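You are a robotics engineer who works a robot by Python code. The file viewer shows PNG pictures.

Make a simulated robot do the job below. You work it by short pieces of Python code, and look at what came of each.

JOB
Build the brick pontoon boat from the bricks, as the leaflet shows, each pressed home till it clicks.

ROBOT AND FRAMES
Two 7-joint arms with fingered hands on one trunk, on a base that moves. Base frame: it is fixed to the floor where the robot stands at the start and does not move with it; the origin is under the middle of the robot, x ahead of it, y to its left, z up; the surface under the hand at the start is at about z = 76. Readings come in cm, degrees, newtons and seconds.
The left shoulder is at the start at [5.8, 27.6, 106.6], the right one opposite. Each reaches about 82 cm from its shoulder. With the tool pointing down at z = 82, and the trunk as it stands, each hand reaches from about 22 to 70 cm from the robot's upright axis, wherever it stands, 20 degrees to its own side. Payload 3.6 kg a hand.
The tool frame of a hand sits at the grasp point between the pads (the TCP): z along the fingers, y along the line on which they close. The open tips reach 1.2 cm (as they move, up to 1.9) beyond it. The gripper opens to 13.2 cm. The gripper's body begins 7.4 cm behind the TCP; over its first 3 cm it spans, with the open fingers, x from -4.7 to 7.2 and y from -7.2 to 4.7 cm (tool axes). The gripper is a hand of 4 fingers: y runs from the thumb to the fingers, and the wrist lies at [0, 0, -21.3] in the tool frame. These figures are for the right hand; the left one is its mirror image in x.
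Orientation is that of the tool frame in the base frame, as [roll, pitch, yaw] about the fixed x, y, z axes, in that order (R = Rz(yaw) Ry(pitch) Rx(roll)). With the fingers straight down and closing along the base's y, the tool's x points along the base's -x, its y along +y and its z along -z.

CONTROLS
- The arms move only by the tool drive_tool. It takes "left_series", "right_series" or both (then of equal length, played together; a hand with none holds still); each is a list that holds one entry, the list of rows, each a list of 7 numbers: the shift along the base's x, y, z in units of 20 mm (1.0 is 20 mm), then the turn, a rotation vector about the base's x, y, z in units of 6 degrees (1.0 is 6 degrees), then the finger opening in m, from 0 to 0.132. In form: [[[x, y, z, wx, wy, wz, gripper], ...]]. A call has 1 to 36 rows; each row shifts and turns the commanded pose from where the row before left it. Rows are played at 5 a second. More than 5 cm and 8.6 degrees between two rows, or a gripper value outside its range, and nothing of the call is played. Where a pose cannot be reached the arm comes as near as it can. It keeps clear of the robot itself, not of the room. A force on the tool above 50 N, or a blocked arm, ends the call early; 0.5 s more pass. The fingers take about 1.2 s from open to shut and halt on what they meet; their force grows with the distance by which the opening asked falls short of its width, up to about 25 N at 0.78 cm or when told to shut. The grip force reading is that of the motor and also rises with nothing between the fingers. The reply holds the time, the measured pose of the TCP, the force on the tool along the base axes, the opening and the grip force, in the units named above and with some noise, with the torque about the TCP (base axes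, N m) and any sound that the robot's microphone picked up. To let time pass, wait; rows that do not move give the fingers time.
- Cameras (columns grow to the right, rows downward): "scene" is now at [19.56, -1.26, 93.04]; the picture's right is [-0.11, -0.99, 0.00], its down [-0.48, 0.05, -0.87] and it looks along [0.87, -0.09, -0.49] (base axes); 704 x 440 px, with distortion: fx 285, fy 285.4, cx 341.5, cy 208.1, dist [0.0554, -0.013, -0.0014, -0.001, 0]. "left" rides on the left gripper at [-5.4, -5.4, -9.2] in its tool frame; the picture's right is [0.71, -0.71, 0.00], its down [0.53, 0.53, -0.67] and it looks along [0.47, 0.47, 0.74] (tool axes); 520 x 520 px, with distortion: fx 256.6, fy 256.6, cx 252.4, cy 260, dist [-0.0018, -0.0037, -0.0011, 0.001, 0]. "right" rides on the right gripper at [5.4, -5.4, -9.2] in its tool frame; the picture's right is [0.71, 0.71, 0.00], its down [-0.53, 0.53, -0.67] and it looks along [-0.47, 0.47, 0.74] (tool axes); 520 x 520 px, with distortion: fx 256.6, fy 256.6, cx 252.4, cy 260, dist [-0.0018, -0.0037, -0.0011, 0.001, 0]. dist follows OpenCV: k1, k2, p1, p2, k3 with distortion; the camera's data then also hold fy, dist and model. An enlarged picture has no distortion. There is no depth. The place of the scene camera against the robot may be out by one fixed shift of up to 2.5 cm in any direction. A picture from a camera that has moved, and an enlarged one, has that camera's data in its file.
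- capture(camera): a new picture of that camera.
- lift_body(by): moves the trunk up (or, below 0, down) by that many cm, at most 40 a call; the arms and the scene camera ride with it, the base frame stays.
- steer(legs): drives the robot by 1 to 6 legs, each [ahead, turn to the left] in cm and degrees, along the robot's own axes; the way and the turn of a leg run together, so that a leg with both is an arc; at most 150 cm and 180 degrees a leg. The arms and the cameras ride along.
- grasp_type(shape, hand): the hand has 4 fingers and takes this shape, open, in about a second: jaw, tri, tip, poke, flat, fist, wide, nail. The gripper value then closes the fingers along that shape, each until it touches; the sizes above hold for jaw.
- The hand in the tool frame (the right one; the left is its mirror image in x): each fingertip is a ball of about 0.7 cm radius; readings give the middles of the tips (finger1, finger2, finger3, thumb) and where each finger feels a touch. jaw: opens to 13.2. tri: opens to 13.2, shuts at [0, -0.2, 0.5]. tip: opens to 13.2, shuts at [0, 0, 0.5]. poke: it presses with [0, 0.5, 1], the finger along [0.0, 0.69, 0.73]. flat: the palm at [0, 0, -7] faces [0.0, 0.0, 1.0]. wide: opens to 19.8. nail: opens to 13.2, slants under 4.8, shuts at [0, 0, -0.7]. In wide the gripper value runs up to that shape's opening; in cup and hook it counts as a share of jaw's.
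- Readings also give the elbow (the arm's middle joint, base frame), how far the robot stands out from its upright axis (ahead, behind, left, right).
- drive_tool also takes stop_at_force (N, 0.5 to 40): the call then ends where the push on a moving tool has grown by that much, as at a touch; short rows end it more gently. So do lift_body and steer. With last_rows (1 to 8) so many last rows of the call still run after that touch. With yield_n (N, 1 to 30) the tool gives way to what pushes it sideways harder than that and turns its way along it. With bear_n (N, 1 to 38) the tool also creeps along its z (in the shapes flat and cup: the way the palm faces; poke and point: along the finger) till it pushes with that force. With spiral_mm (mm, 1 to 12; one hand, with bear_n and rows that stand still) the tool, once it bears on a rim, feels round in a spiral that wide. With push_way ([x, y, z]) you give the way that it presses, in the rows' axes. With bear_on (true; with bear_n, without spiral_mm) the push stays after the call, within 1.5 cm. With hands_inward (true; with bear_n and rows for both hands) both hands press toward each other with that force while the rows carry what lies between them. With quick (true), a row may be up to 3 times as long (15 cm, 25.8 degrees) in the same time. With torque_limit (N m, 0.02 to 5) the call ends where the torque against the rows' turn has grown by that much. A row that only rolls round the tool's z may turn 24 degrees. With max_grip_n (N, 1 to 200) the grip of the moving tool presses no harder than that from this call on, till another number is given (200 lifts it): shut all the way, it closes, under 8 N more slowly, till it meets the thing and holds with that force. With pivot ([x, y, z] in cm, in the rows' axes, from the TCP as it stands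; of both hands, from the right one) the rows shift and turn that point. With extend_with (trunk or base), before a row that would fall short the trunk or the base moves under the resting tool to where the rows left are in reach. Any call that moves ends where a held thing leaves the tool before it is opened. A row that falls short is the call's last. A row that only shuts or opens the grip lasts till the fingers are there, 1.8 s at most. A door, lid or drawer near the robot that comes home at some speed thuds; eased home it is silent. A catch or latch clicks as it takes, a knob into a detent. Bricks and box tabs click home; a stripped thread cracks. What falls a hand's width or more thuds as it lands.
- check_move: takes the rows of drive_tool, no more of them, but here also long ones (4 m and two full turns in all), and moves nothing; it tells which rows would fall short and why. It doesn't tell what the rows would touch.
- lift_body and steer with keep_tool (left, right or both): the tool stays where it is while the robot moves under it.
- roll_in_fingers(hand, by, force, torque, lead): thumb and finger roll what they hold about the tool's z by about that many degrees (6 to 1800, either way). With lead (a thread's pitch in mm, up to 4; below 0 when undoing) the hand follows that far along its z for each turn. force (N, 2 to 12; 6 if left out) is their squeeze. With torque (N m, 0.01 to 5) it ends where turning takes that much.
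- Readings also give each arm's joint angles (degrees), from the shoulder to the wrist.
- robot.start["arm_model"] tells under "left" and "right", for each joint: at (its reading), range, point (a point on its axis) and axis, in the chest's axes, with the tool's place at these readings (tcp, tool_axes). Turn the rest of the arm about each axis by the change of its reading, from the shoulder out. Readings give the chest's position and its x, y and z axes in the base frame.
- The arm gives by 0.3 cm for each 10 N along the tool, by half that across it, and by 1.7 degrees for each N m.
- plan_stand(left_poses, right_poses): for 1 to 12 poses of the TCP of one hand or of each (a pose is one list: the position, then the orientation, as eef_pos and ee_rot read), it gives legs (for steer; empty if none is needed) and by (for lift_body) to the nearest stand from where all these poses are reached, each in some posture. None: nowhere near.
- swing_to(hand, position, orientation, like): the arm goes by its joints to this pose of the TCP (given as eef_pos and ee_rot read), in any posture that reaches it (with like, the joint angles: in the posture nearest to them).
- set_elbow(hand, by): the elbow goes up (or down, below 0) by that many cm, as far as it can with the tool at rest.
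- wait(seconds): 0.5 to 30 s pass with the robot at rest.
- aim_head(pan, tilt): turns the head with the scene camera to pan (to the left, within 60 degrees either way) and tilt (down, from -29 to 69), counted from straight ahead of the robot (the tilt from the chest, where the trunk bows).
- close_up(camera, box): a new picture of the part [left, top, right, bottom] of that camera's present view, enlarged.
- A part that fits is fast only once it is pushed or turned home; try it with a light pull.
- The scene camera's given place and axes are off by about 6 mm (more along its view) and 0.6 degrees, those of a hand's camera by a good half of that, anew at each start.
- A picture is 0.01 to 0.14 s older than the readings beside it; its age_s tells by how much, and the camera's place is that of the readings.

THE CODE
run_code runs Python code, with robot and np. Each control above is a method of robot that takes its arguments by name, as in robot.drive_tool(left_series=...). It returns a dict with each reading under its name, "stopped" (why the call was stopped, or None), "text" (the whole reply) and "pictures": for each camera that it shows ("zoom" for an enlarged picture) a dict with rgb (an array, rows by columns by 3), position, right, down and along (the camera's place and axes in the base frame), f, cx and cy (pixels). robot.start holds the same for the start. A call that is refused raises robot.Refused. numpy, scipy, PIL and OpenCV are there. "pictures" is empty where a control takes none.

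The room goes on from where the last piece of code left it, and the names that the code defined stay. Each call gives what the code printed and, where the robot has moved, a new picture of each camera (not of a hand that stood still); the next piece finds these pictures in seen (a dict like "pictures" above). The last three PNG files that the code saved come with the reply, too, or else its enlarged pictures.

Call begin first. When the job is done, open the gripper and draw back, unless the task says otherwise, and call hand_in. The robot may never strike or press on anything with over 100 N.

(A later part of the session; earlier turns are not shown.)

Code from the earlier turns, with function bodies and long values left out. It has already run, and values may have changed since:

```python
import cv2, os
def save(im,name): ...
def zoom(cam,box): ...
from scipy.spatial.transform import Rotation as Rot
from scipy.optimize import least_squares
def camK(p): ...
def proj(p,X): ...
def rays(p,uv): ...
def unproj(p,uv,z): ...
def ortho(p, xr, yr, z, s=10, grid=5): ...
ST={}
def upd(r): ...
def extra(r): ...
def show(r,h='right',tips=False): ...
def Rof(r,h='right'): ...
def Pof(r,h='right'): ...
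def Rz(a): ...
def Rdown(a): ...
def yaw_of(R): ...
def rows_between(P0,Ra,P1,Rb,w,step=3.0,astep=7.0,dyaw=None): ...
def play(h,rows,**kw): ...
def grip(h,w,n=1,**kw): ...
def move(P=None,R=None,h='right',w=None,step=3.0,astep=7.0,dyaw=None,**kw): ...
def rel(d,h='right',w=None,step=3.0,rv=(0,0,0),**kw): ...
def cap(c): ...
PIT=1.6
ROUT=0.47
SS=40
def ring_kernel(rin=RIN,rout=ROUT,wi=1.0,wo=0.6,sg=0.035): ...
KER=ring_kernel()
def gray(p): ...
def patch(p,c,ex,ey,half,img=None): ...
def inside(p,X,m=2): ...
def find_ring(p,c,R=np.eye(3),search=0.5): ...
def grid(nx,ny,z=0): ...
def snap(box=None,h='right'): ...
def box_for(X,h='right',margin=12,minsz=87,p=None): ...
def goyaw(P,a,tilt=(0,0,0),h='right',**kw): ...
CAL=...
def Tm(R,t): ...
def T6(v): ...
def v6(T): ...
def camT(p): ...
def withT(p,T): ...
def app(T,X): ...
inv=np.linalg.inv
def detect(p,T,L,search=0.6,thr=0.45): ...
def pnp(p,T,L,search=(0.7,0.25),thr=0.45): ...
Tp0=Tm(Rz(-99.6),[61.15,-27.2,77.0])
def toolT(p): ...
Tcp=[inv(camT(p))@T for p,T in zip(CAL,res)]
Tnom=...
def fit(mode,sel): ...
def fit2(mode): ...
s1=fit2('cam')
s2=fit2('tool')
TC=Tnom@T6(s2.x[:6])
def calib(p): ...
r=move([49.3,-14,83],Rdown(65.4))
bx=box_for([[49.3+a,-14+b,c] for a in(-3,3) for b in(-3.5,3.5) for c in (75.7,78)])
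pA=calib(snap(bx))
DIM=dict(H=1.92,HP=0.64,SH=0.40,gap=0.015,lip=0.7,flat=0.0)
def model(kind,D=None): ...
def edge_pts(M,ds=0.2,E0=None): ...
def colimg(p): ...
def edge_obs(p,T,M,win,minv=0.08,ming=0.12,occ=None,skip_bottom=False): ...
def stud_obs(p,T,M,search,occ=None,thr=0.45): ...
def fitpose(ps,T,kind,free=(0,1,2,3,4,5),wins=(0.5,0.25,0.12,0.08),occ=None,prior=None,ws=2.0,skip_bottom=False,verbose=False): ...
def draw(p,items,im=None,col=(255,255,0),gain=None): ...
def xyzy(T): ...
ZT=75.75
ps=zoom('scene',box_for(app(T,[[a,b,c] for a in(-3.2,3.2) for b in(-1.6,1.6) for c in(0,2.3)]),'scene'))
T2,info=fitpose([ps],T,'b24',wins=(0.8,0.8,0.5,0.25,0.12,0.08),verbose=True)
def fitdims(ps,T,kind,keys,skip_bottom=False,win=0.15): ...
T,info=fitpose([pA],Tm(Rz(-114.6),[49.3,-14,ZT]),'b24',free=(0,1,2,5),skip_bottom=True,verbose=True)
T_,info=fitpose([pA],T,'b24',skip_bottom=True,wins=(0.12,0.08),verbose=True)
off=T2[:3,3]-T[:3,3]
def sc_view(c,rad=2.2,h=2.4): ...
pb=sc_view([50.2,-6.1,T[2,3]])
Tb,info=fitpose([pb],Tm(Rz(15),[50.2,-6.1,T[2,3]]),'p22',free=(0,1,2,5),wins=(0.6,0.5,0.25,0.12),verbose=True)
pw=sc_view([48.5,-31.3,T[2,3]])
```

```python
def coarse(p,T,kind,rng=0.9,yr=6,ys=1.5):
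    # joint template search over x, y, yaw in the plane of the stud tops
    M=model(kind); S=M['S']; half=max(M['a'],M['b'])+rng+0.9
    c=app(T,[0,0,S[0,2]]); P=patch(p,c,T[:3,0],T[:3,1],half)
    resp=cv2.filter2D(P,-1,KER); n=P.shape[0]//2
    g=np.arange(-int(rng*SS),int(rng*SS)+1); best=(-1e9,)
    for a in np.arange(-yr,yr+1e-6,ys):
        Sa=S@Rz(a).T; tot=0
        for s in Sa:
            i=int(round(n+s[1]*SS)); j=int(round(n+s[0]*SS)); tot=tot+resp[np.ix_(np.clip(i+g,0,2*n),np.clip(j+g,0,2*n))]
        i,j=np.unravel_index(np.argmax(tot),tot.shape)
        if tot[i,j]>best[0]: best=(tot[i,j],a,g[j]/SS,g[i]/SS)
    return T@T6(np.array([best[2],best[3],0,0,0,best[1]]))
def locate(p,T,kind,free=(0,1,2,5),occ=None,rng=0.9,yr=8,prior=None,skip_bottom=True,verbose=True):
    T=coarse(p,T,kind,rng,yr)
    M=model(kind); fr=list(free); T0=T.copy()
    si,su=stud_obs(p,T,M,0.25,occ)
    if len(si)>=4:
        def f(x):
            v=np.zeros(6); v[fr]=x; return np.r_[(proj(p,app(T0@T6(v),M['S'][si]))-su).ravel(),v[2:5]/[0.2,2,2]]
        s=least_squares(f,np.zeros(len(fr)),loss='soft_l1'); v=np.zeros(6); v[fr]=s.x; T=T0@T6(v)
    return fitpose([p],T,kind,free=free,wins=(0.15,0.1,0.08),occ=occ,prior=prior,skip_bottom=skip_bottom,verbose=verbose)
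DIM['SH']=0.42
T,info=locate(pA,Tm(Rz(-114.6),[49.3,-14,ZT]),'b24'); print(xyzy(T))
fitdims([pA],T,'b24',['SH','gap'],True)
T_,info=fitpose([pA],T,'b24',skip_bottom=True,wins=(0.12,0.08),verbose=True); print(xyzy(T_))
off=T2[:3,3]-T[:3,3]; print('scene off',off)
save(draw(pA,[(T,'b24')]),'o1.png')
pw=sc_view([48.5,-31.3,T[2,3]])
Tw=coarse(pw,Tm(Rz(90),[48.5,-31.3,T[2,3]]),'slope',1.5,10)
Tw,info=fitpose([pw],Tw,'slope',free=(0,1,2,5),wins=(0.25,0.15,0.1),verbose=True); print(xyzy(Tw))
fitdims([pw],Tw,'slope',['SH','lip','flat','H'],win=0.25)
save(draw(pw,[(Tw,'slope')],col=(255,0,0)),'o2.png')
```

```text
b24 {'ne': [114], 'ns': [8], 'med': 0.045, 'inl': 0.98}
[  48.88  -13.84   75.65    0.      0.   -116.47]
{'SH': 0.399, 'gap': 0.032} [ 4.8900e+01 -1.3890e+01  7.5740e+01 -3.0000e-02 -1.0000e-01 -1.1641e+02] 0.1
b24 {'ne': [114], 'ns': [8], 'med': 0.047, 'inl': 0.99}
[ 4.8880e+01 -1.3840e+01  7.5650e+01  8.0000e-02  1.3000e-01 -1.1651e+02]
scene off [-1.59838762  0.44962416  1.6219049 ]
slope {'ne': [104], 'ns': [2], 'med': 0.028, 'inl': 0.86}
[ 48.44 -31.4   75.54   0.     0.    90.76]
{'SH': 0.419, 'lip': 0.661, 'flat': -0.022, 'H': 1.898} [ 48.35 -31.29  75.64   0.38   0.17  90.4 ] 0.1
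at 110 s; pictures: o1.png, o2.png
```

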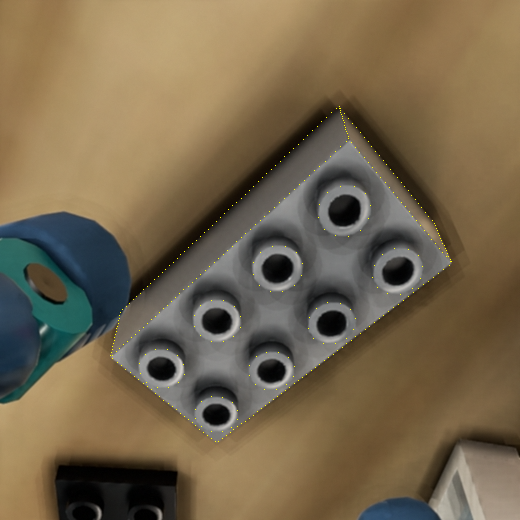

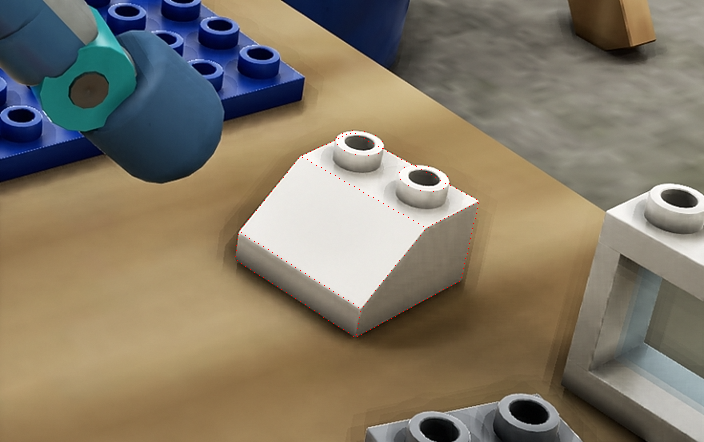

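```python
DIM.update(SH=0.41,gap=0.025,lip=0.65); ZT=75.68
np.set_printoptions(suppress=True,precision=3,linewidth=160)
def settle(P,R,h='right',tol=0.05,atol=0.25,n=3):
    for k in range(n):
        e=np.array(P)-Pof(ST,h); a=Rot.from_matrix(R@Rof(ST,h).T).as_rotvec(degrees=True)
        if np.linalg.norm(e)<tol and np.linalg.norm(a)<atol: break
        r=move(P,R,h=h)
        if r['stopped']: break
    return ST['last']
def make_occ(Ttool,tips,shape):
    segs=[]
    for k,t in enumerate(tips):
        t=np.array(t,float); rad=np.r_[t[:2],0]; rr=np.linalg.norm(rad); rad/=max(rr,1e-6)
        if rr>8: segs.append((t,rad*3.8+[0,0,-8],1.1)); continue
        kn=rad*min(max(rr+1.8,4.0)+0.6,7.0)+[0,0,-3.3]
        segs+=[(t,kn,0.88),(kn,rad*3.8+[0,0,-8],1.15)]
    P=[];Rr=[]
    for a,b,r in segs:
        for s in np.linspace(0,1,10): P.append(a+(b-a)*s);Rr.append(r)
    P=app(Ttool,np.array(P));Rr=np.array(Rr)
    def occ(X,c,m=0.05):
        d=X-c; L=np.linalg.norm(d,axis=1); d=d/L[:,None]; t=np.clip(d@(P-c).T,0,L[:,None]); q=c+d[:,None]*t[...,None]
        return (np.linalg.norm(q-P[None],axis=2)<Rr+m).any(1)
    occ.P=P;occ.R=Rr
    return occ
def cur_occ(): return make_occ(Tm(Rof(ST),Pof(ST)),ST['right_fingertips'],ST['right_shape'])
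Tb=T.copy(); a=xyzy(Tb)[5]+180
P=np.r_[Tb[:2,3],ZT+1.35+0.5]
r=goyaw(P+[0,0,3],a); r=settle(P+[0,0,3],Rdown(a)); show(r)
r=rel([0,0,P[2]-Pof(ST)[2]],step=1.0,stop_at_force=5); show(r)
r=settle(P,Rdown(a)); show(r,tips=True)
r=grip('right',0.036); r=grip('right',0.0,max_grip_n=200); show(r,tips=True)
r=rel([0,0,3],step=1); show(r,tips=True)
bx=box_for(app(Tm(Rof(ST),Pof(ST)),[[x,y,z] for x in(-3.3,3.3) for y in (-1.7,1.7) for z in (-0.6,2)])); print(bx)
pH=calib(snap(bx))
```

```text
R [48.82, -13.91, 80.51] [-179.7, -0.1, -116.9] F [1.0, 0.4, -0.7] M [-0.05, -0.01, -0.01] w 5.44 gf 0.1 stop None right joints allow a turn about the tool's z of: [60.0, -290.0]
R [48.9, -13.95, 77.49] [-179.6, -0.1, -116.9] F [-0.1, -0.3, 0.1] M [0.02, 0.0, 0.01] w 5.44 gf 0.0 stop None right joints allow a turn about the tool's z of: [60.0, -290.0]
R [48.91, -13.79, 77.48] [-179.7, 0.3, -116.4] F [0.2, 0.0, -0.5] M [0.01, -0.02, -0.02] w 5.44 gf 0.0 stop None right joints allow a turn about the tool's z of: [60.0, -290.0]
   tips [[9.41, 0.03, -0.67], [0.01, 3.43, 0.48], [-9.59, 0.0, -0.91], [-0.1, -3.5, 0.52]] q [73.4, 45.0, -83.8, 116.2, -106.3, 77.4, 114.0]
R [48.91, -13.81, 77.47] [-179.7, 0.3, -116.4] F [-0.4, 0.2, 0.8] M [0.01, 0.0, -0.01] w 2.73 gf 24.7 stop None left_mean force: [-0.21, -0.13, -0.17] | right_mean force: [0.22, -0.1, 0.25] | right_touch: [-, [0.05, 1.74, 0.47], -, [-0.06, -1.33, 0.36]] | right joints allow a turn about the tool's z of: [60.0, -290.0]
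   tips [[8.61, 0.05, -0.12], [0.04, 2.14, 0.52], [-8.63, -0.09, -0.05], [0.02, -1.82, 0.39]] q [73.4, 45.1, -83.8, 116.2, -106.3, 77.4, 114.0]
R [48.79, -13.71, 80.49] [-179.6, 0.3, -116.4] F [-0.1, -0.9, 1.0] M [0.0, -0.03, -0.01] w 2.73 gf 24.7 stop None right_touch: [-, [-0.02, 1.75, 0.51], -, [-0.03, -1.34, 0.42]] | right joints allow a turn about the tool's z of: [60.0, -290.0]
   tips [[7.62, 0.03, 0.45], [0.04, 2.14, 0.52], [-7.49, 0.04, 0.38], [0.02, -1.82, 0.39]] q [76.5, 46.5, -82.3, 118.2, -102.5, 79.0, 114.6]
[165, 144, 346, 325]
at 120 s; pictures: scene, right, 181_zoom.png
```

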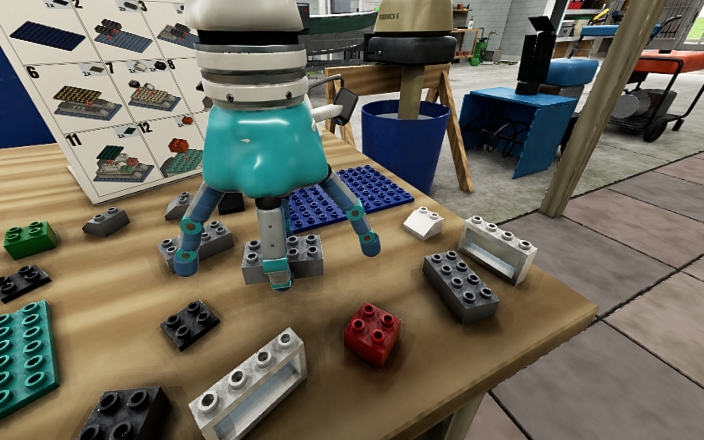

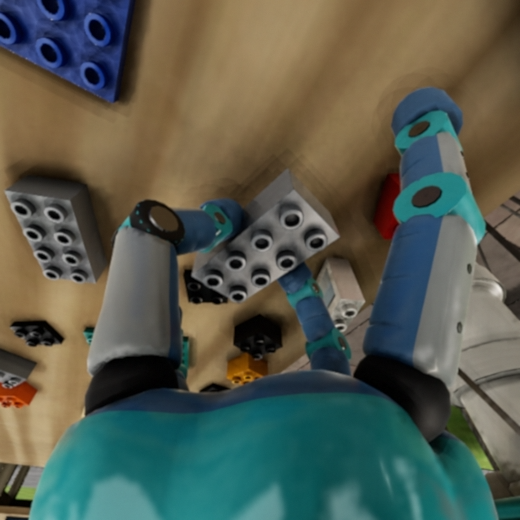

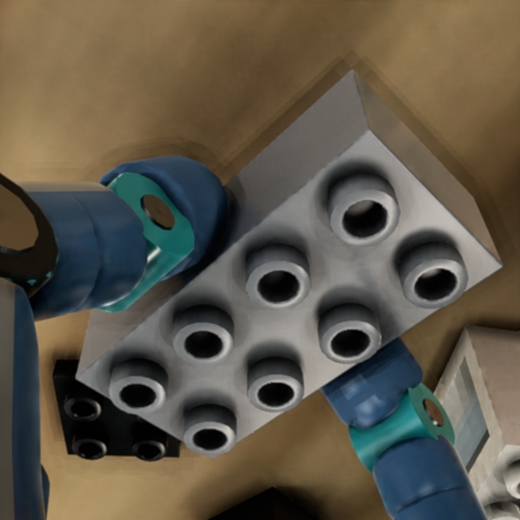

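```python
for k in range(3):
    r=upd(robot.wait(seconds=1.5)); print(r['right_fingertips'],r['right_grip_width'],r['right_finger_force'])
Th0=inv(Tm(Rdown(a),P))@Tb     # nominal brick in tool
pH=calib(snap(bx)); occ=cur_occ()
T,info=locate(pH,toolT(pH)@Th0,'b24',free=range(6),occ=occ,skip_bottom=False)
Th=inv(toolT(pH))@T; print(xyzy(Th0),xyzy(Th),v6(inv(Th0)@Th))
im=draw(pH,[(T,'b24')])
for q,rr in zip(occ.P,occ.R):
    u=proj(pH,q); d=np.linalg.norm(q-pH['position'])
    if abs(u[0])<2000: cv2.circle(im,(int(u[0]),int(u[1])),int(rr*pH['f']/((q-pH['position'])@pH['along'])),(255,0,0),1)
save(im,'o1.png')
```

```text
[[7.54, -0.02, 0.44], [0.04, 2.14, 0.52], [-7.49, 0.04, 0.38], [0.02, -1.82, 0.39]] 2.73 25.3
[[7.54, -0.02, 0.44], [0.05, 2.02, 0.51], [-7.49, 0.04, 0.38], [0.02, -1.82, 0.39]] 2.73 24.7
[[7.54, -0.02, 0.44], [0.05, 2.02, 0.51], [-7.49, 0.04, 0.38], [0.02, -1.82, 0.39]] 2.73 25.5
b24 {'ne': [111], 'ns': [8], 'med': 0.041, 'inl': 0.99}
[  0.    -0.     1.88 180.     0.    -0.  ] [   0.08    0.16    1.65 -179.47    0.29    0.16] [ 0.084 -0.156  0.227  0.531 -0.286 -0.162]
at 125 s; pictures: scene, o1.png
```

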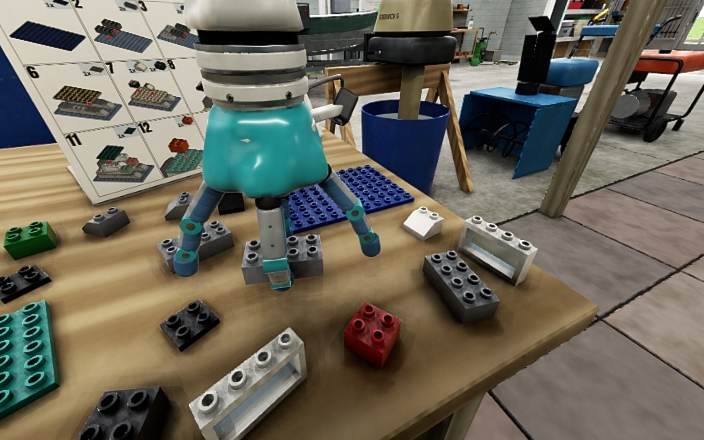

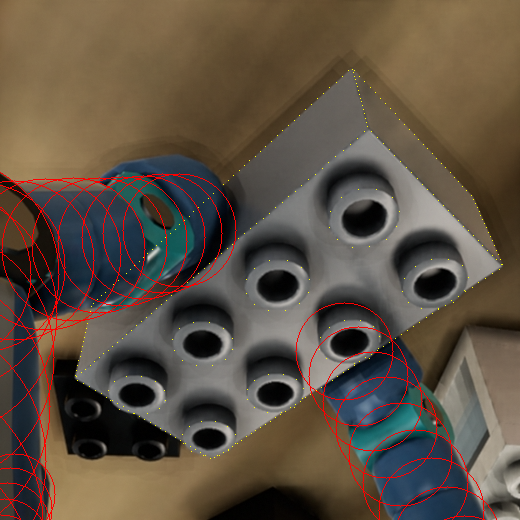

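```python
r=rel([0,0,-2.7],step=1,stop_at_force=4); show(r)
def ft(r): print(np.array(r['right_fingertips']).tolist(),r['right_grip_width'],r['right_finger_force'],r.get('right_touch'))
for kw,w in [(dict(max_grip_n=15),0.0),(dict(max_grip_n=8),0.0),(dict(max_grip_n=200),0.026),(dict(),0.022)]:
    r=grip('right',w,n=10,**kw); print(kw,w); ft(r)
    r=upd(robot.wait(seconds=1.5)); ft(r)
```

```text
R [48.79, -13.79, 77.77] [-179.8, 0.2, -116.5] F [-0.7, 0.0, -1.0] M [0.0, -0.01, 0.0] w 2.72 gf 24.8 stop None right_touch: [-, [0.05, 1.72, 0.46], -, [0.03, -1.5, 0.4]] | right joints allow a turn about the tool's z of: [60.0, -290.0]
{'max_grip_n': 15} 0.0
[[7.54, -0.02, 0.44], [-0.02, 1.91, 0.51], [-7.49, 0.04, 0.38], [0.05, -1.97, 0.49]] 2.72 15.1 [None, [0.08, 1.58, 0.47], None, [0.02, -1.64, 0.54]]
[[7.54, -0.02, 0.44], [0.02, 1.94, 0.43], [-7.49, 0.04, 0.38], [0.05, -1.97, 0.49]] 2.68 14.8 [None, [-0.01, 1.59, 0.48], None, [-0.06, -1.61, 0.51]]
{'max_grip_n': 8} 0.0
[[7.54, -0.02, 0.44], [0.01, 1.99, 0.52], [-7.49, 0.04, 0.38], [0.06, -2.01, 0.59]] 2.64 8.2 [None, [0.04, 1.64, 0.51], None, [-0.02, -1.59, 0.55]]
[[7.54, -0.02, 0.44], [0.01, 1.99, 0.52], [-7.49, 0.04, 0.38], [0.06, -2.01, 0.59]] 2.64 8.6 [None, [-0.03, 1.61, 0.41], None, [-0.02, -1.58, 0.67]]
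{'max_grip_n': 200} 0.026
[[8.42, -0.04, 0.01], [0.01, 1.99, 0.52], [-8.32, -0.03, -0.13], [0.01, -2.01, 0.46]] 2.84 8.7 [None, [-0.02, 1.64, 0.5], None, [0.04, -1.59, 0.5]]
[[7.66, 0.02, 0.29], [0.01, 1.99, 0.52], [-7.69, -0.04, 0.31], [0.01, -2.01, 0.46]] 2.82 6.6 [None, [0.02, 1.58, 0.51], None, [0.0, -1.54, 0.48]]
{} 0.022
[[7.49, -0.03, 0.38], [0.05, 1.97, 0.45], [-7.47, -0.03, 0.39], [-0.02, -1.88, 0.53]] 2.74 17.6 [None, [-0.04, 1.62, 0.55], None, [0.0, -1.64, 0.52]]
[[7.49, -0.03, 0.38], [0.05, 1.97, 0.45], [-7.47, -0.03, 0.39], [-0.02, -1.88, 0.53]] 2.74 17.4 [None, [-0.01, 1.63, 0.52], None, [0.08, -1.53, 0.45]]
at 141 s; pictures: scene, right
```

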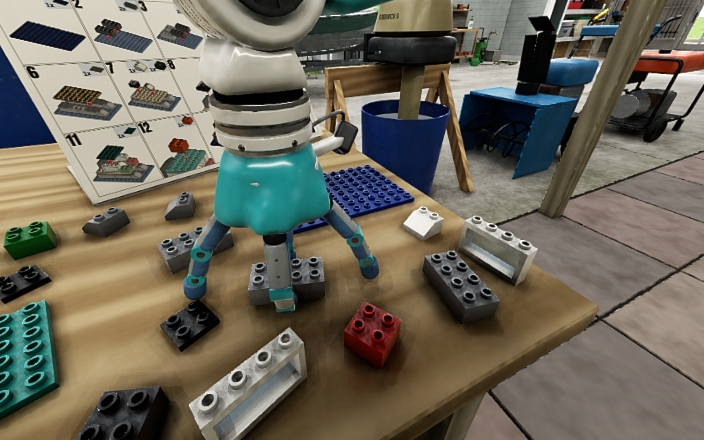

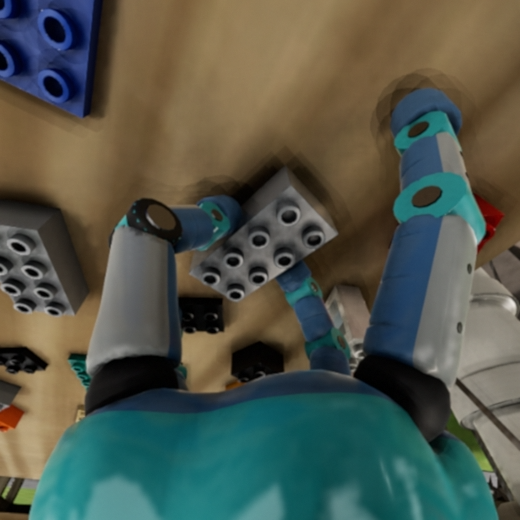

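```python
r=rel([-1.0,-2.0,0.5],step=1); 
r=rel([0,0,-1.2],step=0.3,stop_at_force=2.5); show(r)
Tb=Tm(Rof(ST),Pof(ST))@Th; print(xyzy(Tb))
r=grip('right',0.05,n=3); r=rel([0,0,6],step=1.5); show(r)
r=upd(robot.grasp_type(shape='jaw',hand='right'))
ab=xyzy(Tb)[5]+180
r=goyaw([Tb[0,3],Tb[1,3],82.5],ab+45,w=0.075); show(r,tips=True)
def corners(T,kind,m=0.0):
    M=model(kind); return app(T,[[x,y,z] for x in(-M['a']-m,M['a']+m) for y in(-M['b']-m,M['b']+m) for z in(0,M['h']+0.41)])
def look_part(T,kind,free=(0,1,2,5),rng=0.9,yr=8,name='o1.png',gain=None):
    T=Tm(Rz(xyzy(T)[5]),[T[0,3],T[1,3],ZT])
    p=calib(snap(box_for(corners(T,kind,0.8))))
    T,info=locate(p,T,kind,free=free,occ=cur_occ(),rng=rng,yr=yr,prior=[1,1,0.1,1,1,10]); print(xyzy(T))
    if name: save(draw(p,[(T,kind)],gain=gain),name)
    return T,p
Tb,p=look_part(Tb,'b24')
```

```text
R [47.78, -15.61, 77.29] [-179.7, 0.4, -116.3] F [0.0, 0.1, 2.6] M [0.0, 0.01, -0.02] w 2.76 gf 17.4 stop stopped in row 4 (right hand): the force on the tool changed by as much as was asked; the commanded pose now lies on the row's line, as far along as the tool got right_touch: [-, [-0.03, 1.55, 0.49], -, [0.02, -1.59, 0.46]] | right joints allow a turn about the tool's z of: [60.0, -290.0] | stopped in row 4 (right hand): the force on the tool changed by as much as was asked; the commanded pose now lies on the row's line, as far along as the tool got
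[  47.62  -15.61   75.64    0.83    0.12 -116.46]
R [47.84, -15.82, 83.44] [-179.6, 0.4, -116.5] F [0.5, 0.5, 0.4] M [0.0, 0.0, 0.0] w 5.15 gf 0.0 stop None right joints allow a turn about the tool's z of: [60.0, -290.0]
R [47.55, -15.66, 82.33] [-179.8, 0.0, -71.5] F [0.6, 0.0, 0.6] M [0.02, 0.03, 0.04] w 7.46 gf 0.0 stop None right joints allow a turn about the tool's z of: [100.0, -240.0]
   tips [[4.37, 0.0, 0.56], [0.04, 4.44, 0.53], [-4.4, -0.01, 0.37], [0.04, -4.42, 0.68]] q [78.9, 51.6, -82.7, 123.6, -99.7, 78.5, 70.3]
b24 {'ne': [94], 'ns': [8], 'med': 0.029, 'inl': 1.0}
[  47.78  -15.83   75.58    0.      0.   -116.72]
at 150 s; pictures: scene, right, o1.png
```

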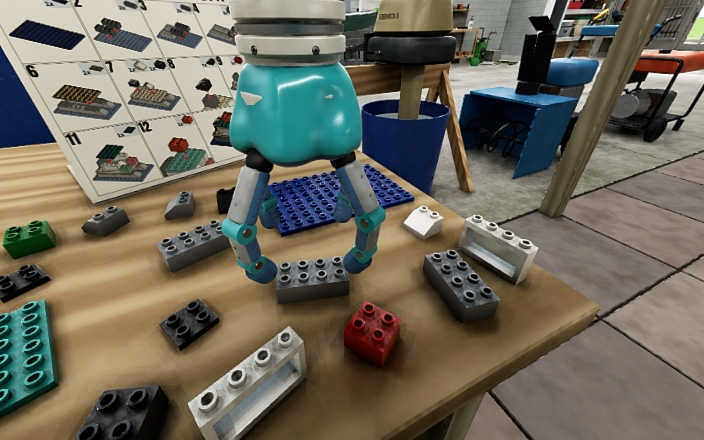

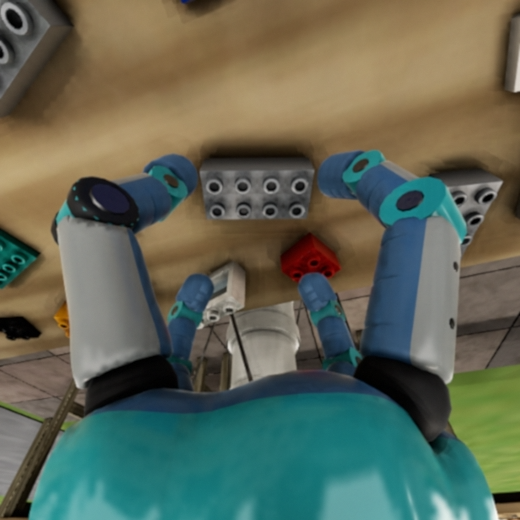

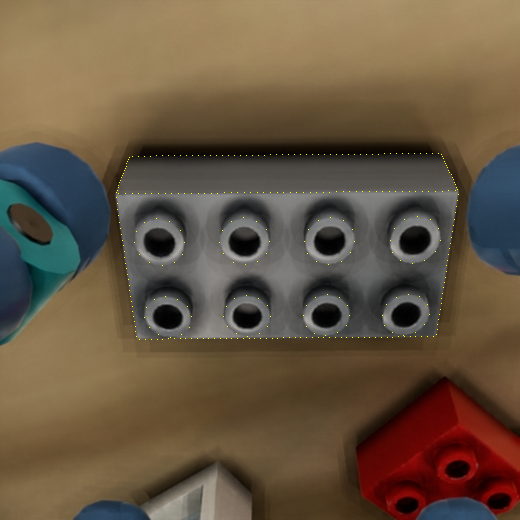

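```python
PARTS={
 'g1':('b24',47.78,-15.83,-116.7),'g2':('b24',59.7,-8.2,-83),'g3':('b24',40,-26.5,-17),'g4':('b24',69,12.8,-38),
 's1':('slope',70.6,-0.9,135),'s2':('slope',69.5,-8.6,80),'sk':('slope',67,-14.3,170),'sw':('slope',48.4,-31.3,90.5),
 'p1':('p22',50.2,-6.1,16),'p2':('p22',64,5.5,22),'p3':('p22',45,13.2,-18),'p4':('p22',46,25.5,0),
 'tan':('tan',56.5,23.3,81),'teal':('teal',54.5,5.6,97),'k':('b22',44.5,-1.6,-30),'red':('b22',40.7,-16.9,25),'green':('b22',70.7,5.5,3),
 'or':('b22',69.2,20.7,15),'ye':('b22',43.4,5,-30),'wp':('p22',79,15.3,-20),'w1':('win',41.3,-8,-80),'w2':('win',40.5,-32.3,0)}
PARTS={k:dict(kind=v[0],T=Tm(Rz(v[3]),[v[1],v[2],ZT])) for k,v in PARTS.items()}
TPL=Tp0@T6(s2.x[6:]); TPL=Tm(Rz(xyzy(TPL)[5]),[TPL[0,3],TPL[1,3],ZT])
r=rel([6,-12,9]); 
r=upd(robot.aim_head(pan=-25,tilt=32))
def scal(p):
    gray(p); T=camT(p); T=T@SDC; T[:3,3]-=Rz(ST['robot x, y, heading'][2])@SOFF; return withT(p,T)
SDC=np.eye(4); SOFF=off.copy()
full=cap('scene')
def scene_part(T,kind,m=1.0):
    q=scal(cap('scene')); X=corners(T,kind,m)
    if not inside(q,corners(T,kind)): return None
    return scal(zoom('scene',box_for(X,'scene',margin=4,p=q)))
pp=scene_part(TPL,'base'); Tq=coarse(pp,TPL,'base',0.75,2,1); Tq,idx,uv,e=pnp(pp,Tq,model('base')['S'],search=(0.4,0.2)); print(len(idx),np.median(e),xyzy(Tq),xyzy(TPL))
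tiles=[]
def tile(im,txt,sz=(234,146)):
    t=cv2.resize(im,sz,interpolation=cv2.INTER_AREA); cv2.putText(t,txt,(3,14),0,0.5,(255,0,255),1); return t
def draw2(p,T,kind,col=(255,0,0)):
    im=(255*(p['rgb']/255.)**0.75).astype(np.uint8); o=draw(p,[(T,kind)],im=np.zeros_like(im),col=(255,255,255)); m=cv2.dilate(o[...,0],np.ones((3,3),np.uint8))>0; im[m]=col; return im
def sheet(tiles,n=5):
    tiles=tiles+[np.zeros_like(tiles[0])]*((-len(tiles))%n); return np.vstack([np.hstack(tiles[k:k+n]) for k in range(0,len(tiles),n)])
for pan in(-25,25):
    r=upd(robot.aim_head(pan=pan,tilt=35))
    for k,v in PARTS.items():
        if (v['T'][1,3]>-3)!=(pan>0): continue
        p=scene_part(v['T'],v['kind'])
        if p is None: print(k,'out'); continue
        T=coarse(p,v['T'],v['kind'],1.2 if v['kind'] not in('tan','teal') else 0.75,15,2.5)
        T,info=fitpose([p],T,v['kind'],free=(0,1,5),wins=(0.25,0.15,0.1)); v['Ts']=T
        print(k,xyzy(T)[[0,1,5]],info['ns'],info['inl']); tiles.append(tile(draw2(p,T,v['kind']),k))
save(sheet(tiles),'o1.png')
```

```text
96 0.05142430442608311 [ 61.39 -27.23  75.67  -0.29  -0.4  -99.67] [  61.38  -27.17   75.68    0.      0.   -100.13]
g1 [  47.99  -15.91 -115.78] [8] 0.84
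g2 [ 59.47  -8.41 -81.76] [8] 0.88
g3 [ 40.09 -26.51 -19.61] [8] 0.7
s2 [69.21 -8.32 72.81] [2] 0.9
sk [ 66.84 -14.1  164.08] [0] 0.69
sw [ 48.42 -31.42  90.65] [2] 0.99
p1 [50.2  -5.78 16.51] [4] 0.79
red [ 40.66 -16.94  21.82] [4] 0.85
w1 [ 41.47  -8.26 -80.4 ] [4] 0.96
w2 [ 40.51 -32.56  -1.53] [4] 0.62
g4 [ 69.43  12.39 -35.65] [8] 0.9
s1 [ 69.06  -0.65 129.17] [1] 0.82
p2 [64.42  5.53 22.96] [4] 0.89
p3 [ 45.15  13.54 -22.17] [4] 0.76
p4 [46.26 25.83  0.3 ] [4] 0.77
tan [56.78 23.32 80.25] [48] 0.61
teal [54.88  5.78 98.98] [24] 0.78
k [ 44.75  -1.71 -30.69] [4] 0.68
green [71.24  5.36  4.95] [4] 0.95
or [69.42 20.64 18.71] [4] 0.88
ye [ 43.61   4.85 -29.68] [4] 0.92
wp [ 79.22  15.22 -26.34] [4] 0.68
at 155 s; pictures: scene, right, o1.png
```

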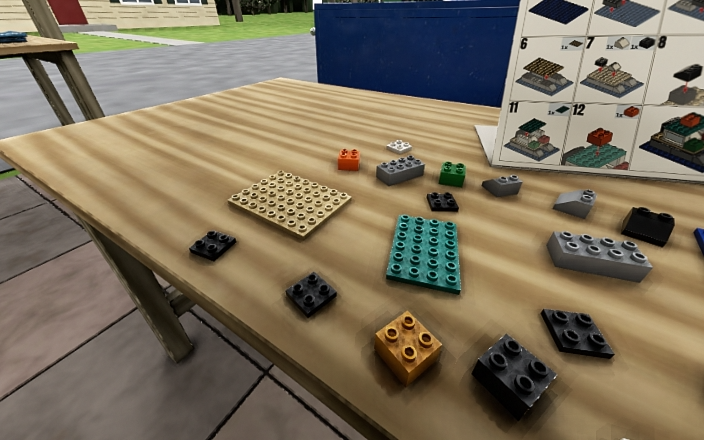

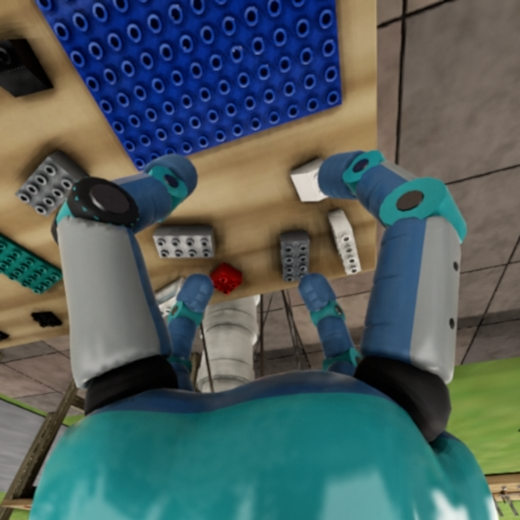

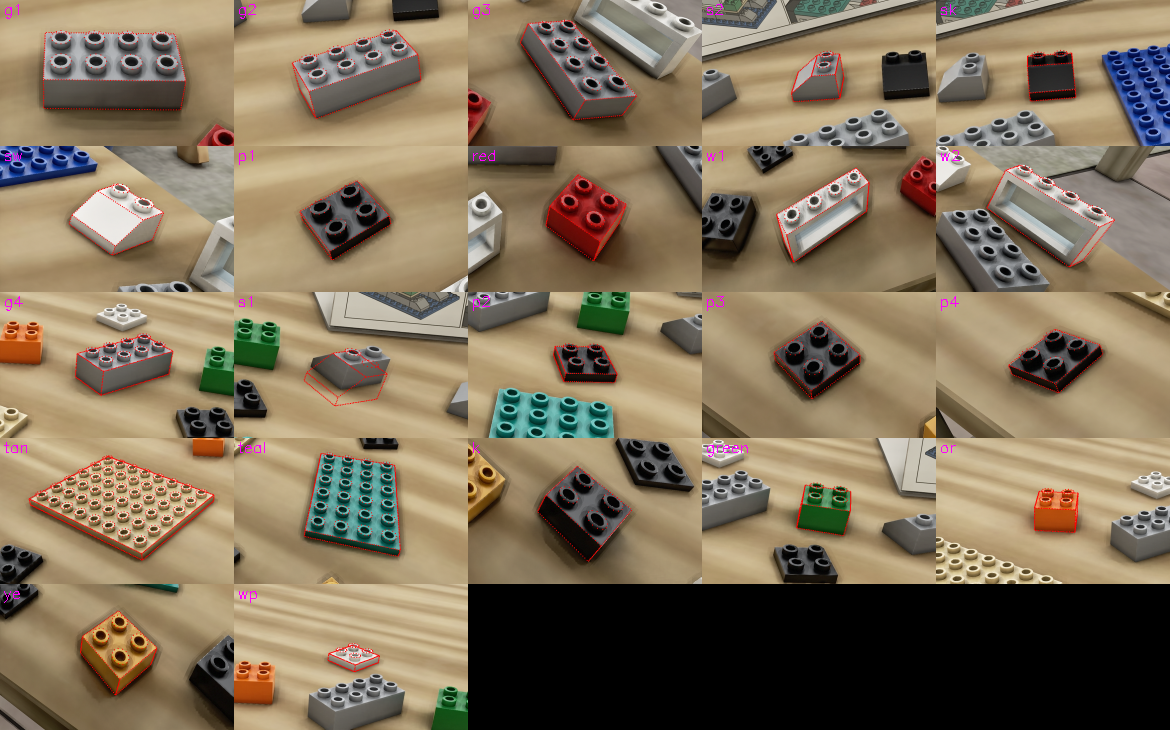

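```python
for k,v in PARTS.items():
    if k!='g1': v['T']=v['Ts']
PARTS['s1']['T']=Tm(Rz(45),[70.8,-0.8,ZT]); PARTS['g1']['T']=Tb
BUILT=[('base',np.eye(4))]
def bodies(skip=()):
    return [(k,v['kind'],v['T']) for k,v in PARTS.items() if k not in skip and not v.get('used')]+[('B%d'%i+k,k,TPL@T) for i,(k,T) in enumerate(BUILT)]
def dist_part(X,kind,T):
    M=model(kind); L=app(inv(T),X); d=np.maximum(np.abs(L-[0,0,M['h']/2])-[M['a'],M['b'],M['h']/2],0); d=np.linalg.norm(d,axis=1)
    if kind=='slope':
        n=np.array([M['h']-DIM['lip'],0,M['a']]); n/=np.linalg.norm(n); d=np.maximum(d,(L-[0,0,M['h']])@n)
    for s in M['S']:
        dr=np.maximum(np.linalg.norm(L[:,:2]-s[:2],axis=1)-ROUT,0); dz=np.maximum(np.maximum(L[:,2]-s[2],M['h']-L[:,2]),0); d=np.minimum(d,np.hypot(dr,dz))
    return d
def tips_for(shape,w,wx=None):
    r=w/2+0.7
    if shape=='jaw': rx=r if wx is None else wx/2+0.7; return [[rx,0,.5],[0,r,.5],[-rx,0,.5],[0,-r,.5]]
    if shape=='tip': return [[9.4,0,-.65],[0,r,.5],[-9.4,0,-.65],[0,-r,.5]]
    if shape=='tiph': return [[7.5,0,.42],[0,r,.5],[-7.5,0,.42],[0,-r,.5]]
def hand_spheres(tips):
    P=[];Rr=[]
    for t in tips:
        t=np.array(t,float); rad=np.r_[t[:2],0]; rr=np.linalg.norm(rad); rad/=max(rr,1e-6)
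        if rr>6.5: segs=[(t,rad*3.8+[0,0,-8],0.75,1.3)]
        else:
            kn=rad*min(max(rr+1.8,4.0)+0.6,7.0)+[0,0,-3.3]; segs=[(t,kn,0.75,1.1),(kn,rad*3.8+[0,0,-8],1.1,1.2)]
        for a,b,r0,r1 in segs:
            for s in np.linspace(0,1,12): P.append(a+(b-a)*s);Rr.append(r0+(r1-r0)*min(1,s*2))
    return np.array(P),np.array(Rr)
def clearance(Ttool,tips,skip=(),lim=0.8):
    P,Rr=hand_spheres(tips); X=app(Ttool,P); out={}
    for k,kind,T in bodies(skip):
        d=(dist_part(X,kind,T)-Rr).min()
        if d<lim: out[k]=round(float(d),2)
    d=(X[:,2]-Rr).min()-ZT
    if d<lim: out['table']=round(float(d),2)
    return out
def descend_grip(P,a,w,gmax=200,R=None,pre=3.0,w2=None):
    R=Rdown(a) if R is None else R
    r=goyaw(P+[0,0,pre],a,w=w) if np.allclose(R,Rdown(a)) else move(P+[0,0,pre],R,w=w)
    r=settle(P+[0,0,pre],R,tol=0.1,n=2)
    r=rel([0,0,P[2]-Pof(ST)[2]],step=1.0,stop_at_force=4)
    if r['stopped']: show(r); return False
    r=settle(P,R,tol=0.07,n=2); show(r)
    return True
ab=xyzy(Tb)[5]+180; P=np.r_[Tb[:2,3],ZT+1.35+0.5]
print(clearance(Tm(Rdown(ab+45),P),tips_for('jaw',6.3)))
if descend_grip(P,ab+45,0.063):
    Tg=Tm(Rof(ST),Pof(ST)); Th0=inv(Tg)@Tb
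    r=grip('right',0.0,max_grip_n=200); ft(r); r=upd(robot.wait(seconds=1)); ft(r)
    r=rel([0,0,3],step=1); show(r); ft(r)
def inhand(Th0,kind,name='o1.png',gain=None,prior=None,rng=0.7):
    Tt=Tm(Rof(ST),Pof(ST)); p=calib(snap(box_for(corners(Tt@Th0,kind,0.3))))
    T,info=locate(p,toolT(p)@Th0,kind,free=range(6),occ=cur_occ(),skip_bottom=False,prior=prior,rng=rng)
    Th=inv(toolT(p))@T; print('in hand',xyzy(Th),'change',v6(inv(Th0)@Th).round(2))
    if name: save(draw(p,[(T,kind)],gain=gain),name)
    return Th
Th=inhand(Th0,'b24')
```

```text
{'g1': 0.4, 'red': 0.09, 'table': 0.6}
R [47.82, -15.82, 77.52] [-180.0, -0.1, -71.8] F [0.1, 0.5, -0.1] M [0.02, 0.0, -0.01] w 6.26 gf 0.0 stop None right joints allow a turn about the tool's z of: [120.0, -240.0]
[[2.74, -0.03, 0.43], [0.07, 2.8, 0.43], [-2.77, 0.06, 0.51], [0.03, -2.67, 0.44]] 4.32 24.9 [[2.58, 0.29, 0.48], [0.29, 2.67, 0.42], [-2.65, -0.3, 0.49], [-0.18, -2.43, 0.54]]
[[2.74, -0.03, 0.43], [0.07, 2.8, 0.43], [-2.77, 0.06, 0.51], [0.03, -2.67, 0.44]] 4.35 25.5 [[2.44, 0.31, 0.66], [0.3, 2.65, 0.5], [-2.59, -0.25, 0.6], [-0.23, -2.26, 0.45]]
R [47.65, -15.83, 80.53] [-180.0, -0.1, -71.8] F [1.1, 0.2, 0.3] M [0.02, 0.0, -0.01] w 4.35 gf 24.6 stop None right_touch: [[2.53, 0.33, 0.63], [0.31, 2.59, 0.63], [-2.6, -0.3, 0.57], [-0.19, -2.37, 0.5]] | right joints allow a turn about the tool's z of: [110.0, -240.0]
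[[2.74, -0.03, 0.43], [0.07, 2.8, 0.43], [-2.77, 0.06, 0.51], [0.03, -2.67, 0.44]] 4.35 24.6 [[2.53, 0.33, 0.63], [0.31, 2.59, 0.63], [-2.6, -0.3, 0.57], [-0.19, -2.37, 0.5]]
b24 {'ne': [51], 'ns': [8], 'med': 0.027, 'inl': 0.95}
in hand [  -0.03    0.07    1.74 -179.75    0.58   44.87] change [ 0.01 -0.05  0.2   0.32 -0.65  0.05]
at 163 s; pictures: scene, right, o1.png
```

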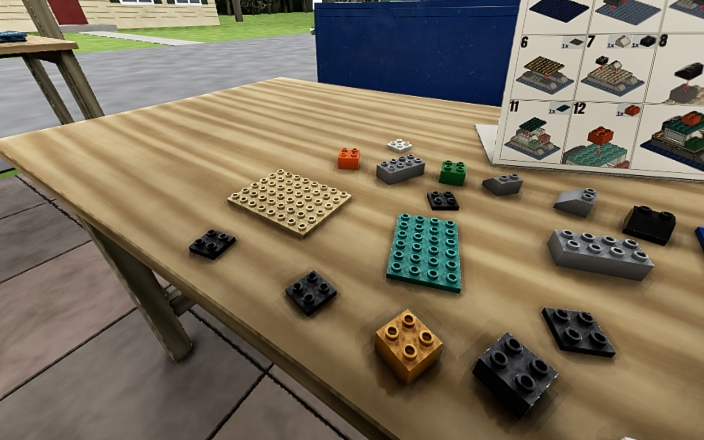

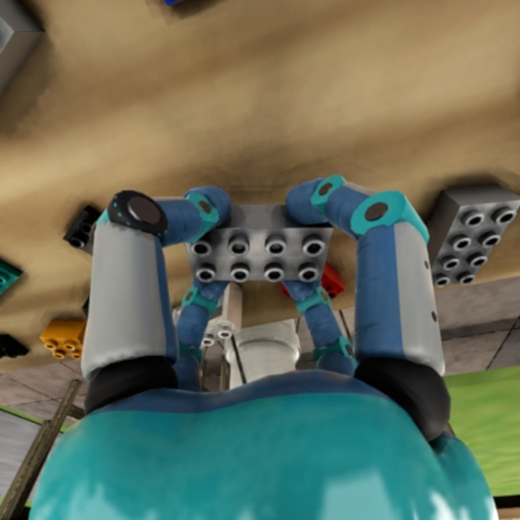

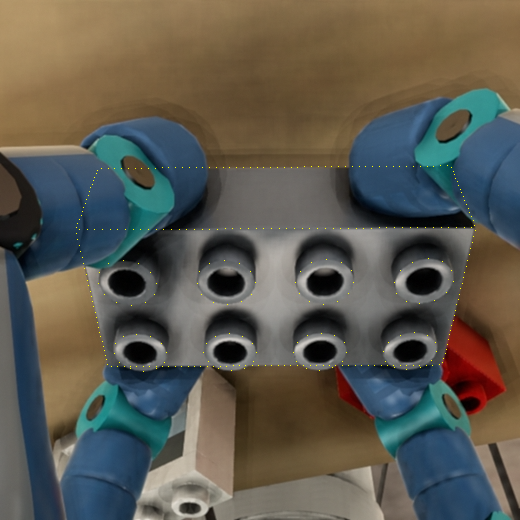

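```python
def slot(i0,j0,ni,nj,z,yaw=0): return Tm(Rz(yaw),[(i0+ni/2-6)*PIT,(j0+nj/2-4)*PIT,z])
def ray_box(X,c,T,kind,m=0.1,top=0.41):
    M=model(kind); Ti=inv(T); a=app(Ti,X); b=app(Ti,c); d=b-a; d[np.abs(d)<1e-9]=1e-9
    lo=np.array([-M['a']-m,-M['b']-m,0.0]); hi=np.array([M['a']+m,M['b']+m,M['h']+top])
    t1=(lo-a)/d; t2=(hi-a)/d; tn=np.minimum(t1,t2).max(1); tf=np.maximum(t1,t2).min(1)
    return (tn<tf)&(tf>0)&(tn<1)
def built_studs(c,Tpl,held=None,occ=None):
    out=[]
    for n,(k,T) in enumerate(BUILT):
        S=app(T,model(k)['S']); ok=np.ones(len(S),bool); cl=app(inv(Tpl),c)
        for m,(k2,T2) in enumerate(BUILT):
            if m!=n: ok&=~ray_box(S+[0,0,0.01],cl,T2,k2,0.45,0.41 if T2[2,3]>T[2,3] else 0.0)
        if held is not None: ok&=~ray_box(S,cl,inv(Tpl)@held[1],held[0],0.5)
        if occ is not None: ok&=~occ(app(Tpl,S),c,0.6)
        out.append(S[ok])
    return np.concatenate(out)
def plate_pose(ps,Tpl,held=None,occ=None,searches=(0.6,0.2),verbose=True):
    L=built_studs(np.array(ps[0]['position']),Tpl,held,occ); T0=Tpl.copy(); T=T0; v=np.zeros(6)
    for s in searches:
        ob=[detect(p,T,L,s,0.5) for p in ps]
        f=lambda v:np.concatenate([((proj(p,app(T0@T6(v),L[i]))-u)*500/p['f']).ravel() for p,(i,u) in zip(ps,ob) if len(i)]+[v/[3,3,1,1,1,10]*0.2])
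        sol=least_squares(f,v,loss='cauchy',f_scale=0.4 if s<0.3 else 1.5); v=sol.x; T=T0@T6(v)
    e=np.abs(sol.fun[:-6]); n=sum(len(i) for i,u in ob)
    if verbose: print('  plate n=%d med=%.2f'%(n,np.median(e)),xyzy(T))
    return T,n,np.median(e)
def measure(kind,Th,tgt,name='o1.png',gain=None,prior=None,wide=[100,0,420,320],refit=True):
    global TPL
    occ=cur_occ(); pw=snap(wide); Tt=toolT(pw); pw=calib(pw)
    pz=zoom('right',box_for(corners(Tt@Th,kind,1.0))); gray(pz); pz=withT(pz,camT(pw))
    if refit:
        T,info=fitpose([pz],Tt@Th,kind,wins=(0.2,0.12,0.08),occ=occ,prior=prior); Th=inv(Tt)@T
    else: T=Tt@Th; info=dict(ns=0,med=0,inl=0)
    Tpl,n,me=plate_pose([pw],TPL,(kind,T),occ)
    err=v6(inv(Tpl@tgt)@T)
    print('  held',info['ns'],info['med'],info['inl'],xyzy(Th),' ERR',err.round(2))
    if name:
        a=draw(pz,[(T,kind)],gain=gain); a=draw(pz,[(Tpl@tgt,kind)],im=a,col=(255,0,0))
        save(a,name)
    return dict(Th=Th,Tpl=Tpl,err=err,Tt=Tt,T=T,pw=pw,pz=pz)
def correct(m,tgt,dz,**kw):
    # move so that the held part stands dz above its place
    Tn=m['Tpl']@tgt@T6(np.array([0,0,dz,0,0,0.]))@inv(m['Th'])
    return move(Tn[:3,3],Tn[:3,:3],**kw)
def carry(tgt,Th,dz,aapprox,zsafe=86,via=None):
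    Tn=TPL@tgt@T6(np.array([0,0,dz,0,0,0.]))@inv(Th)
    a=yaw_of(Tn[:3,:3]); a+=360*round((aapprox-a)/360); print('yaw',a)
    if Pof(ST)[2]<zsafe-0.3: r=rel([0,0,zsafe-Pof(ST)[2]],step=2)
    if via is not None: r=goyaw(via[0],via[1])
    r=goyaw(np.r_[Tn[:2,3],max(zsafe,Tn[2,3])],a)
    r=move(Tn[:3,3],Tn[:3,:3],step=1.5,stop_at_force=5); show(r)
tgt=slot(1,1,4,2,0.64)
print(clearance(TPL@tgt@inv(Th),ST['right_fingertips'],skip=['g1']))
r=upd(robot.aim_head(pan=-40,tilt=27))
carry(tgt,Th,2.0,125,zsafe=84)
m=measure('b24',Th,tgt)
correct(m,tgt,0.9); m=measure('b24',m['Th'],tgt)
```

```text
{'B0base': 0.12}
yaw 124.74145746715014
R [59.04, -21.86, 80.09] [-179.7, 0.8, -55.2] F [0.7, 0.2, 0.1] M [-0.03, 0.04, 0.02] w 4.36 gf 24.8 stop None right_touch: [[2.53, 0.29, 0.72], [0.26, 2.63, 0.62], [-2.58, -0.3, 0.57], [-0.14, -2.31, 0.51]] | right joints allow a turn about the tool's z of: [150.0, -190.0]
  plate n=26 med=0.09 [  61.31  -27.22   75.63    0.11    0.12 -100.07]
  held [7] 0.028 0.98 [  -0.03    0.07    1.99 -179.25    0.37   45.27]  ERR [-0.07 -0.05  1.83  0.29  0.29 -0.4 ]
  plate n=22 med=0.05 [  61.35  -27.29   75.61    0.08   -0.11 -100.03]
  held [7] 0.012 1.0 [  -0.03    0.08    1.99 -179.32    0.45   45.25]  ERR [-0.1   0.04  1.   -0.04 -0.14  0.08]
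at 172 s; pictures: scene, right, o1.png
```

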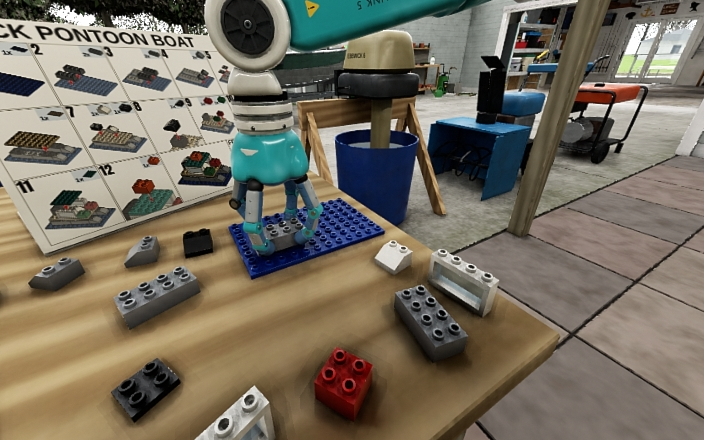

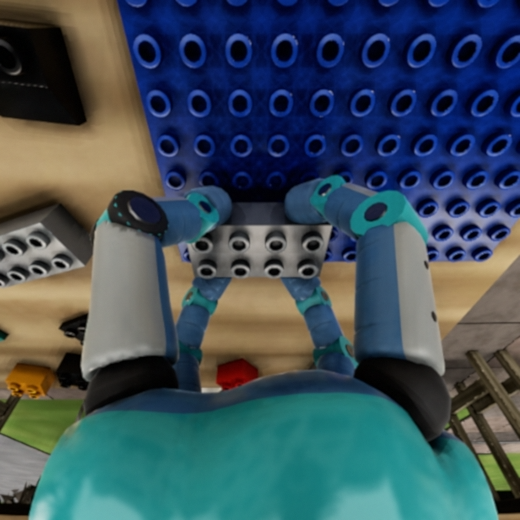

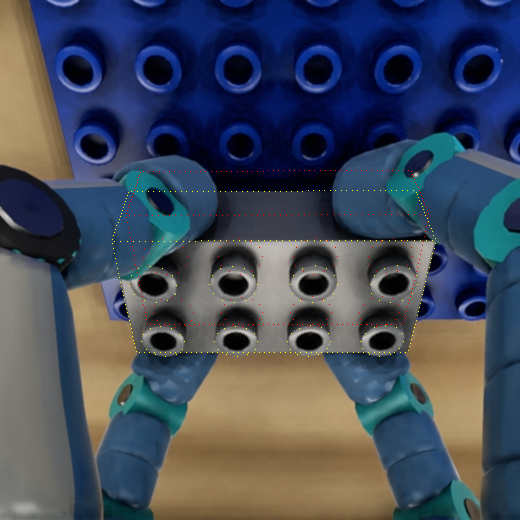

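```python
correct(m,tgt,0.6); m=measure('b24',m['Th'],tgt,name=None)
def lateral(m,tgt,tol=0.04,atol=0.35):
    e=m['err']; return np.hypot(e[0],e[1])<tol and abs(e[5])<atol
for k in range(3):
    if lateral(m,tgt): break
    correct(m,tgt,0.6); m=measure('b24',m['Th'],tgt,name=None)
r=rel([0,0,-0.7],step=0.1,stop_at_force=4); show(r)
r=upd(robot.wait(seconds=0.6)); print(r['right_mean force'])
m=measure('b24',m['Th'],tgt)
```

```text
plate n=21 med=0.07 [  61.17  -27.21   75.64    0.1    -0.12 -100.02]
  held [7] 0.018 1.0 [  -0.03    0.08    1.98 -179.39    0.54   45.15]  ERR [0.02 0.01 0.51 0.01 0.21 0.17]
R [58.97, -22.04, 78.76] [-179.8, 0.7, -54.7] F [-1.1, -1.4, 2.5] M [-0.03, 0.04, -0.01] w 4.37 gf 25.0 stop stopped in row 6 (right hand): the force on the tool changed by as much as was asked; the commanded pose now lies on the row's line, as far along as the tool got right_touch: [[2.5, 0.36, 0.72], [0.33, 2.67, 0.61], [-2.66, -0.28, 0.69], [-0.16, -2.36, 0.5]] | right joints allow a turn about the tool's z of: [150.0, -190.0] | stopped in row 6 (right hand): the force on the tool changed by as much as was asked; the commanded pose now lies on the row's line, as far along as the tool got
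[-0.14, -1.25, 2.33]
  plate n=21 med=0.07 [ 61.22 -27.31  75.8    0.13  -0.08 -99.87]
  held [7] 0.02 1.0 [  -0.03    0.08    1.98 -179.58    0.44   45.26]  ERR [-0.   -0.02  0.36 -0.2   0.28 -0.09]
at 176 s; pictures: scene, right, o1.png
```

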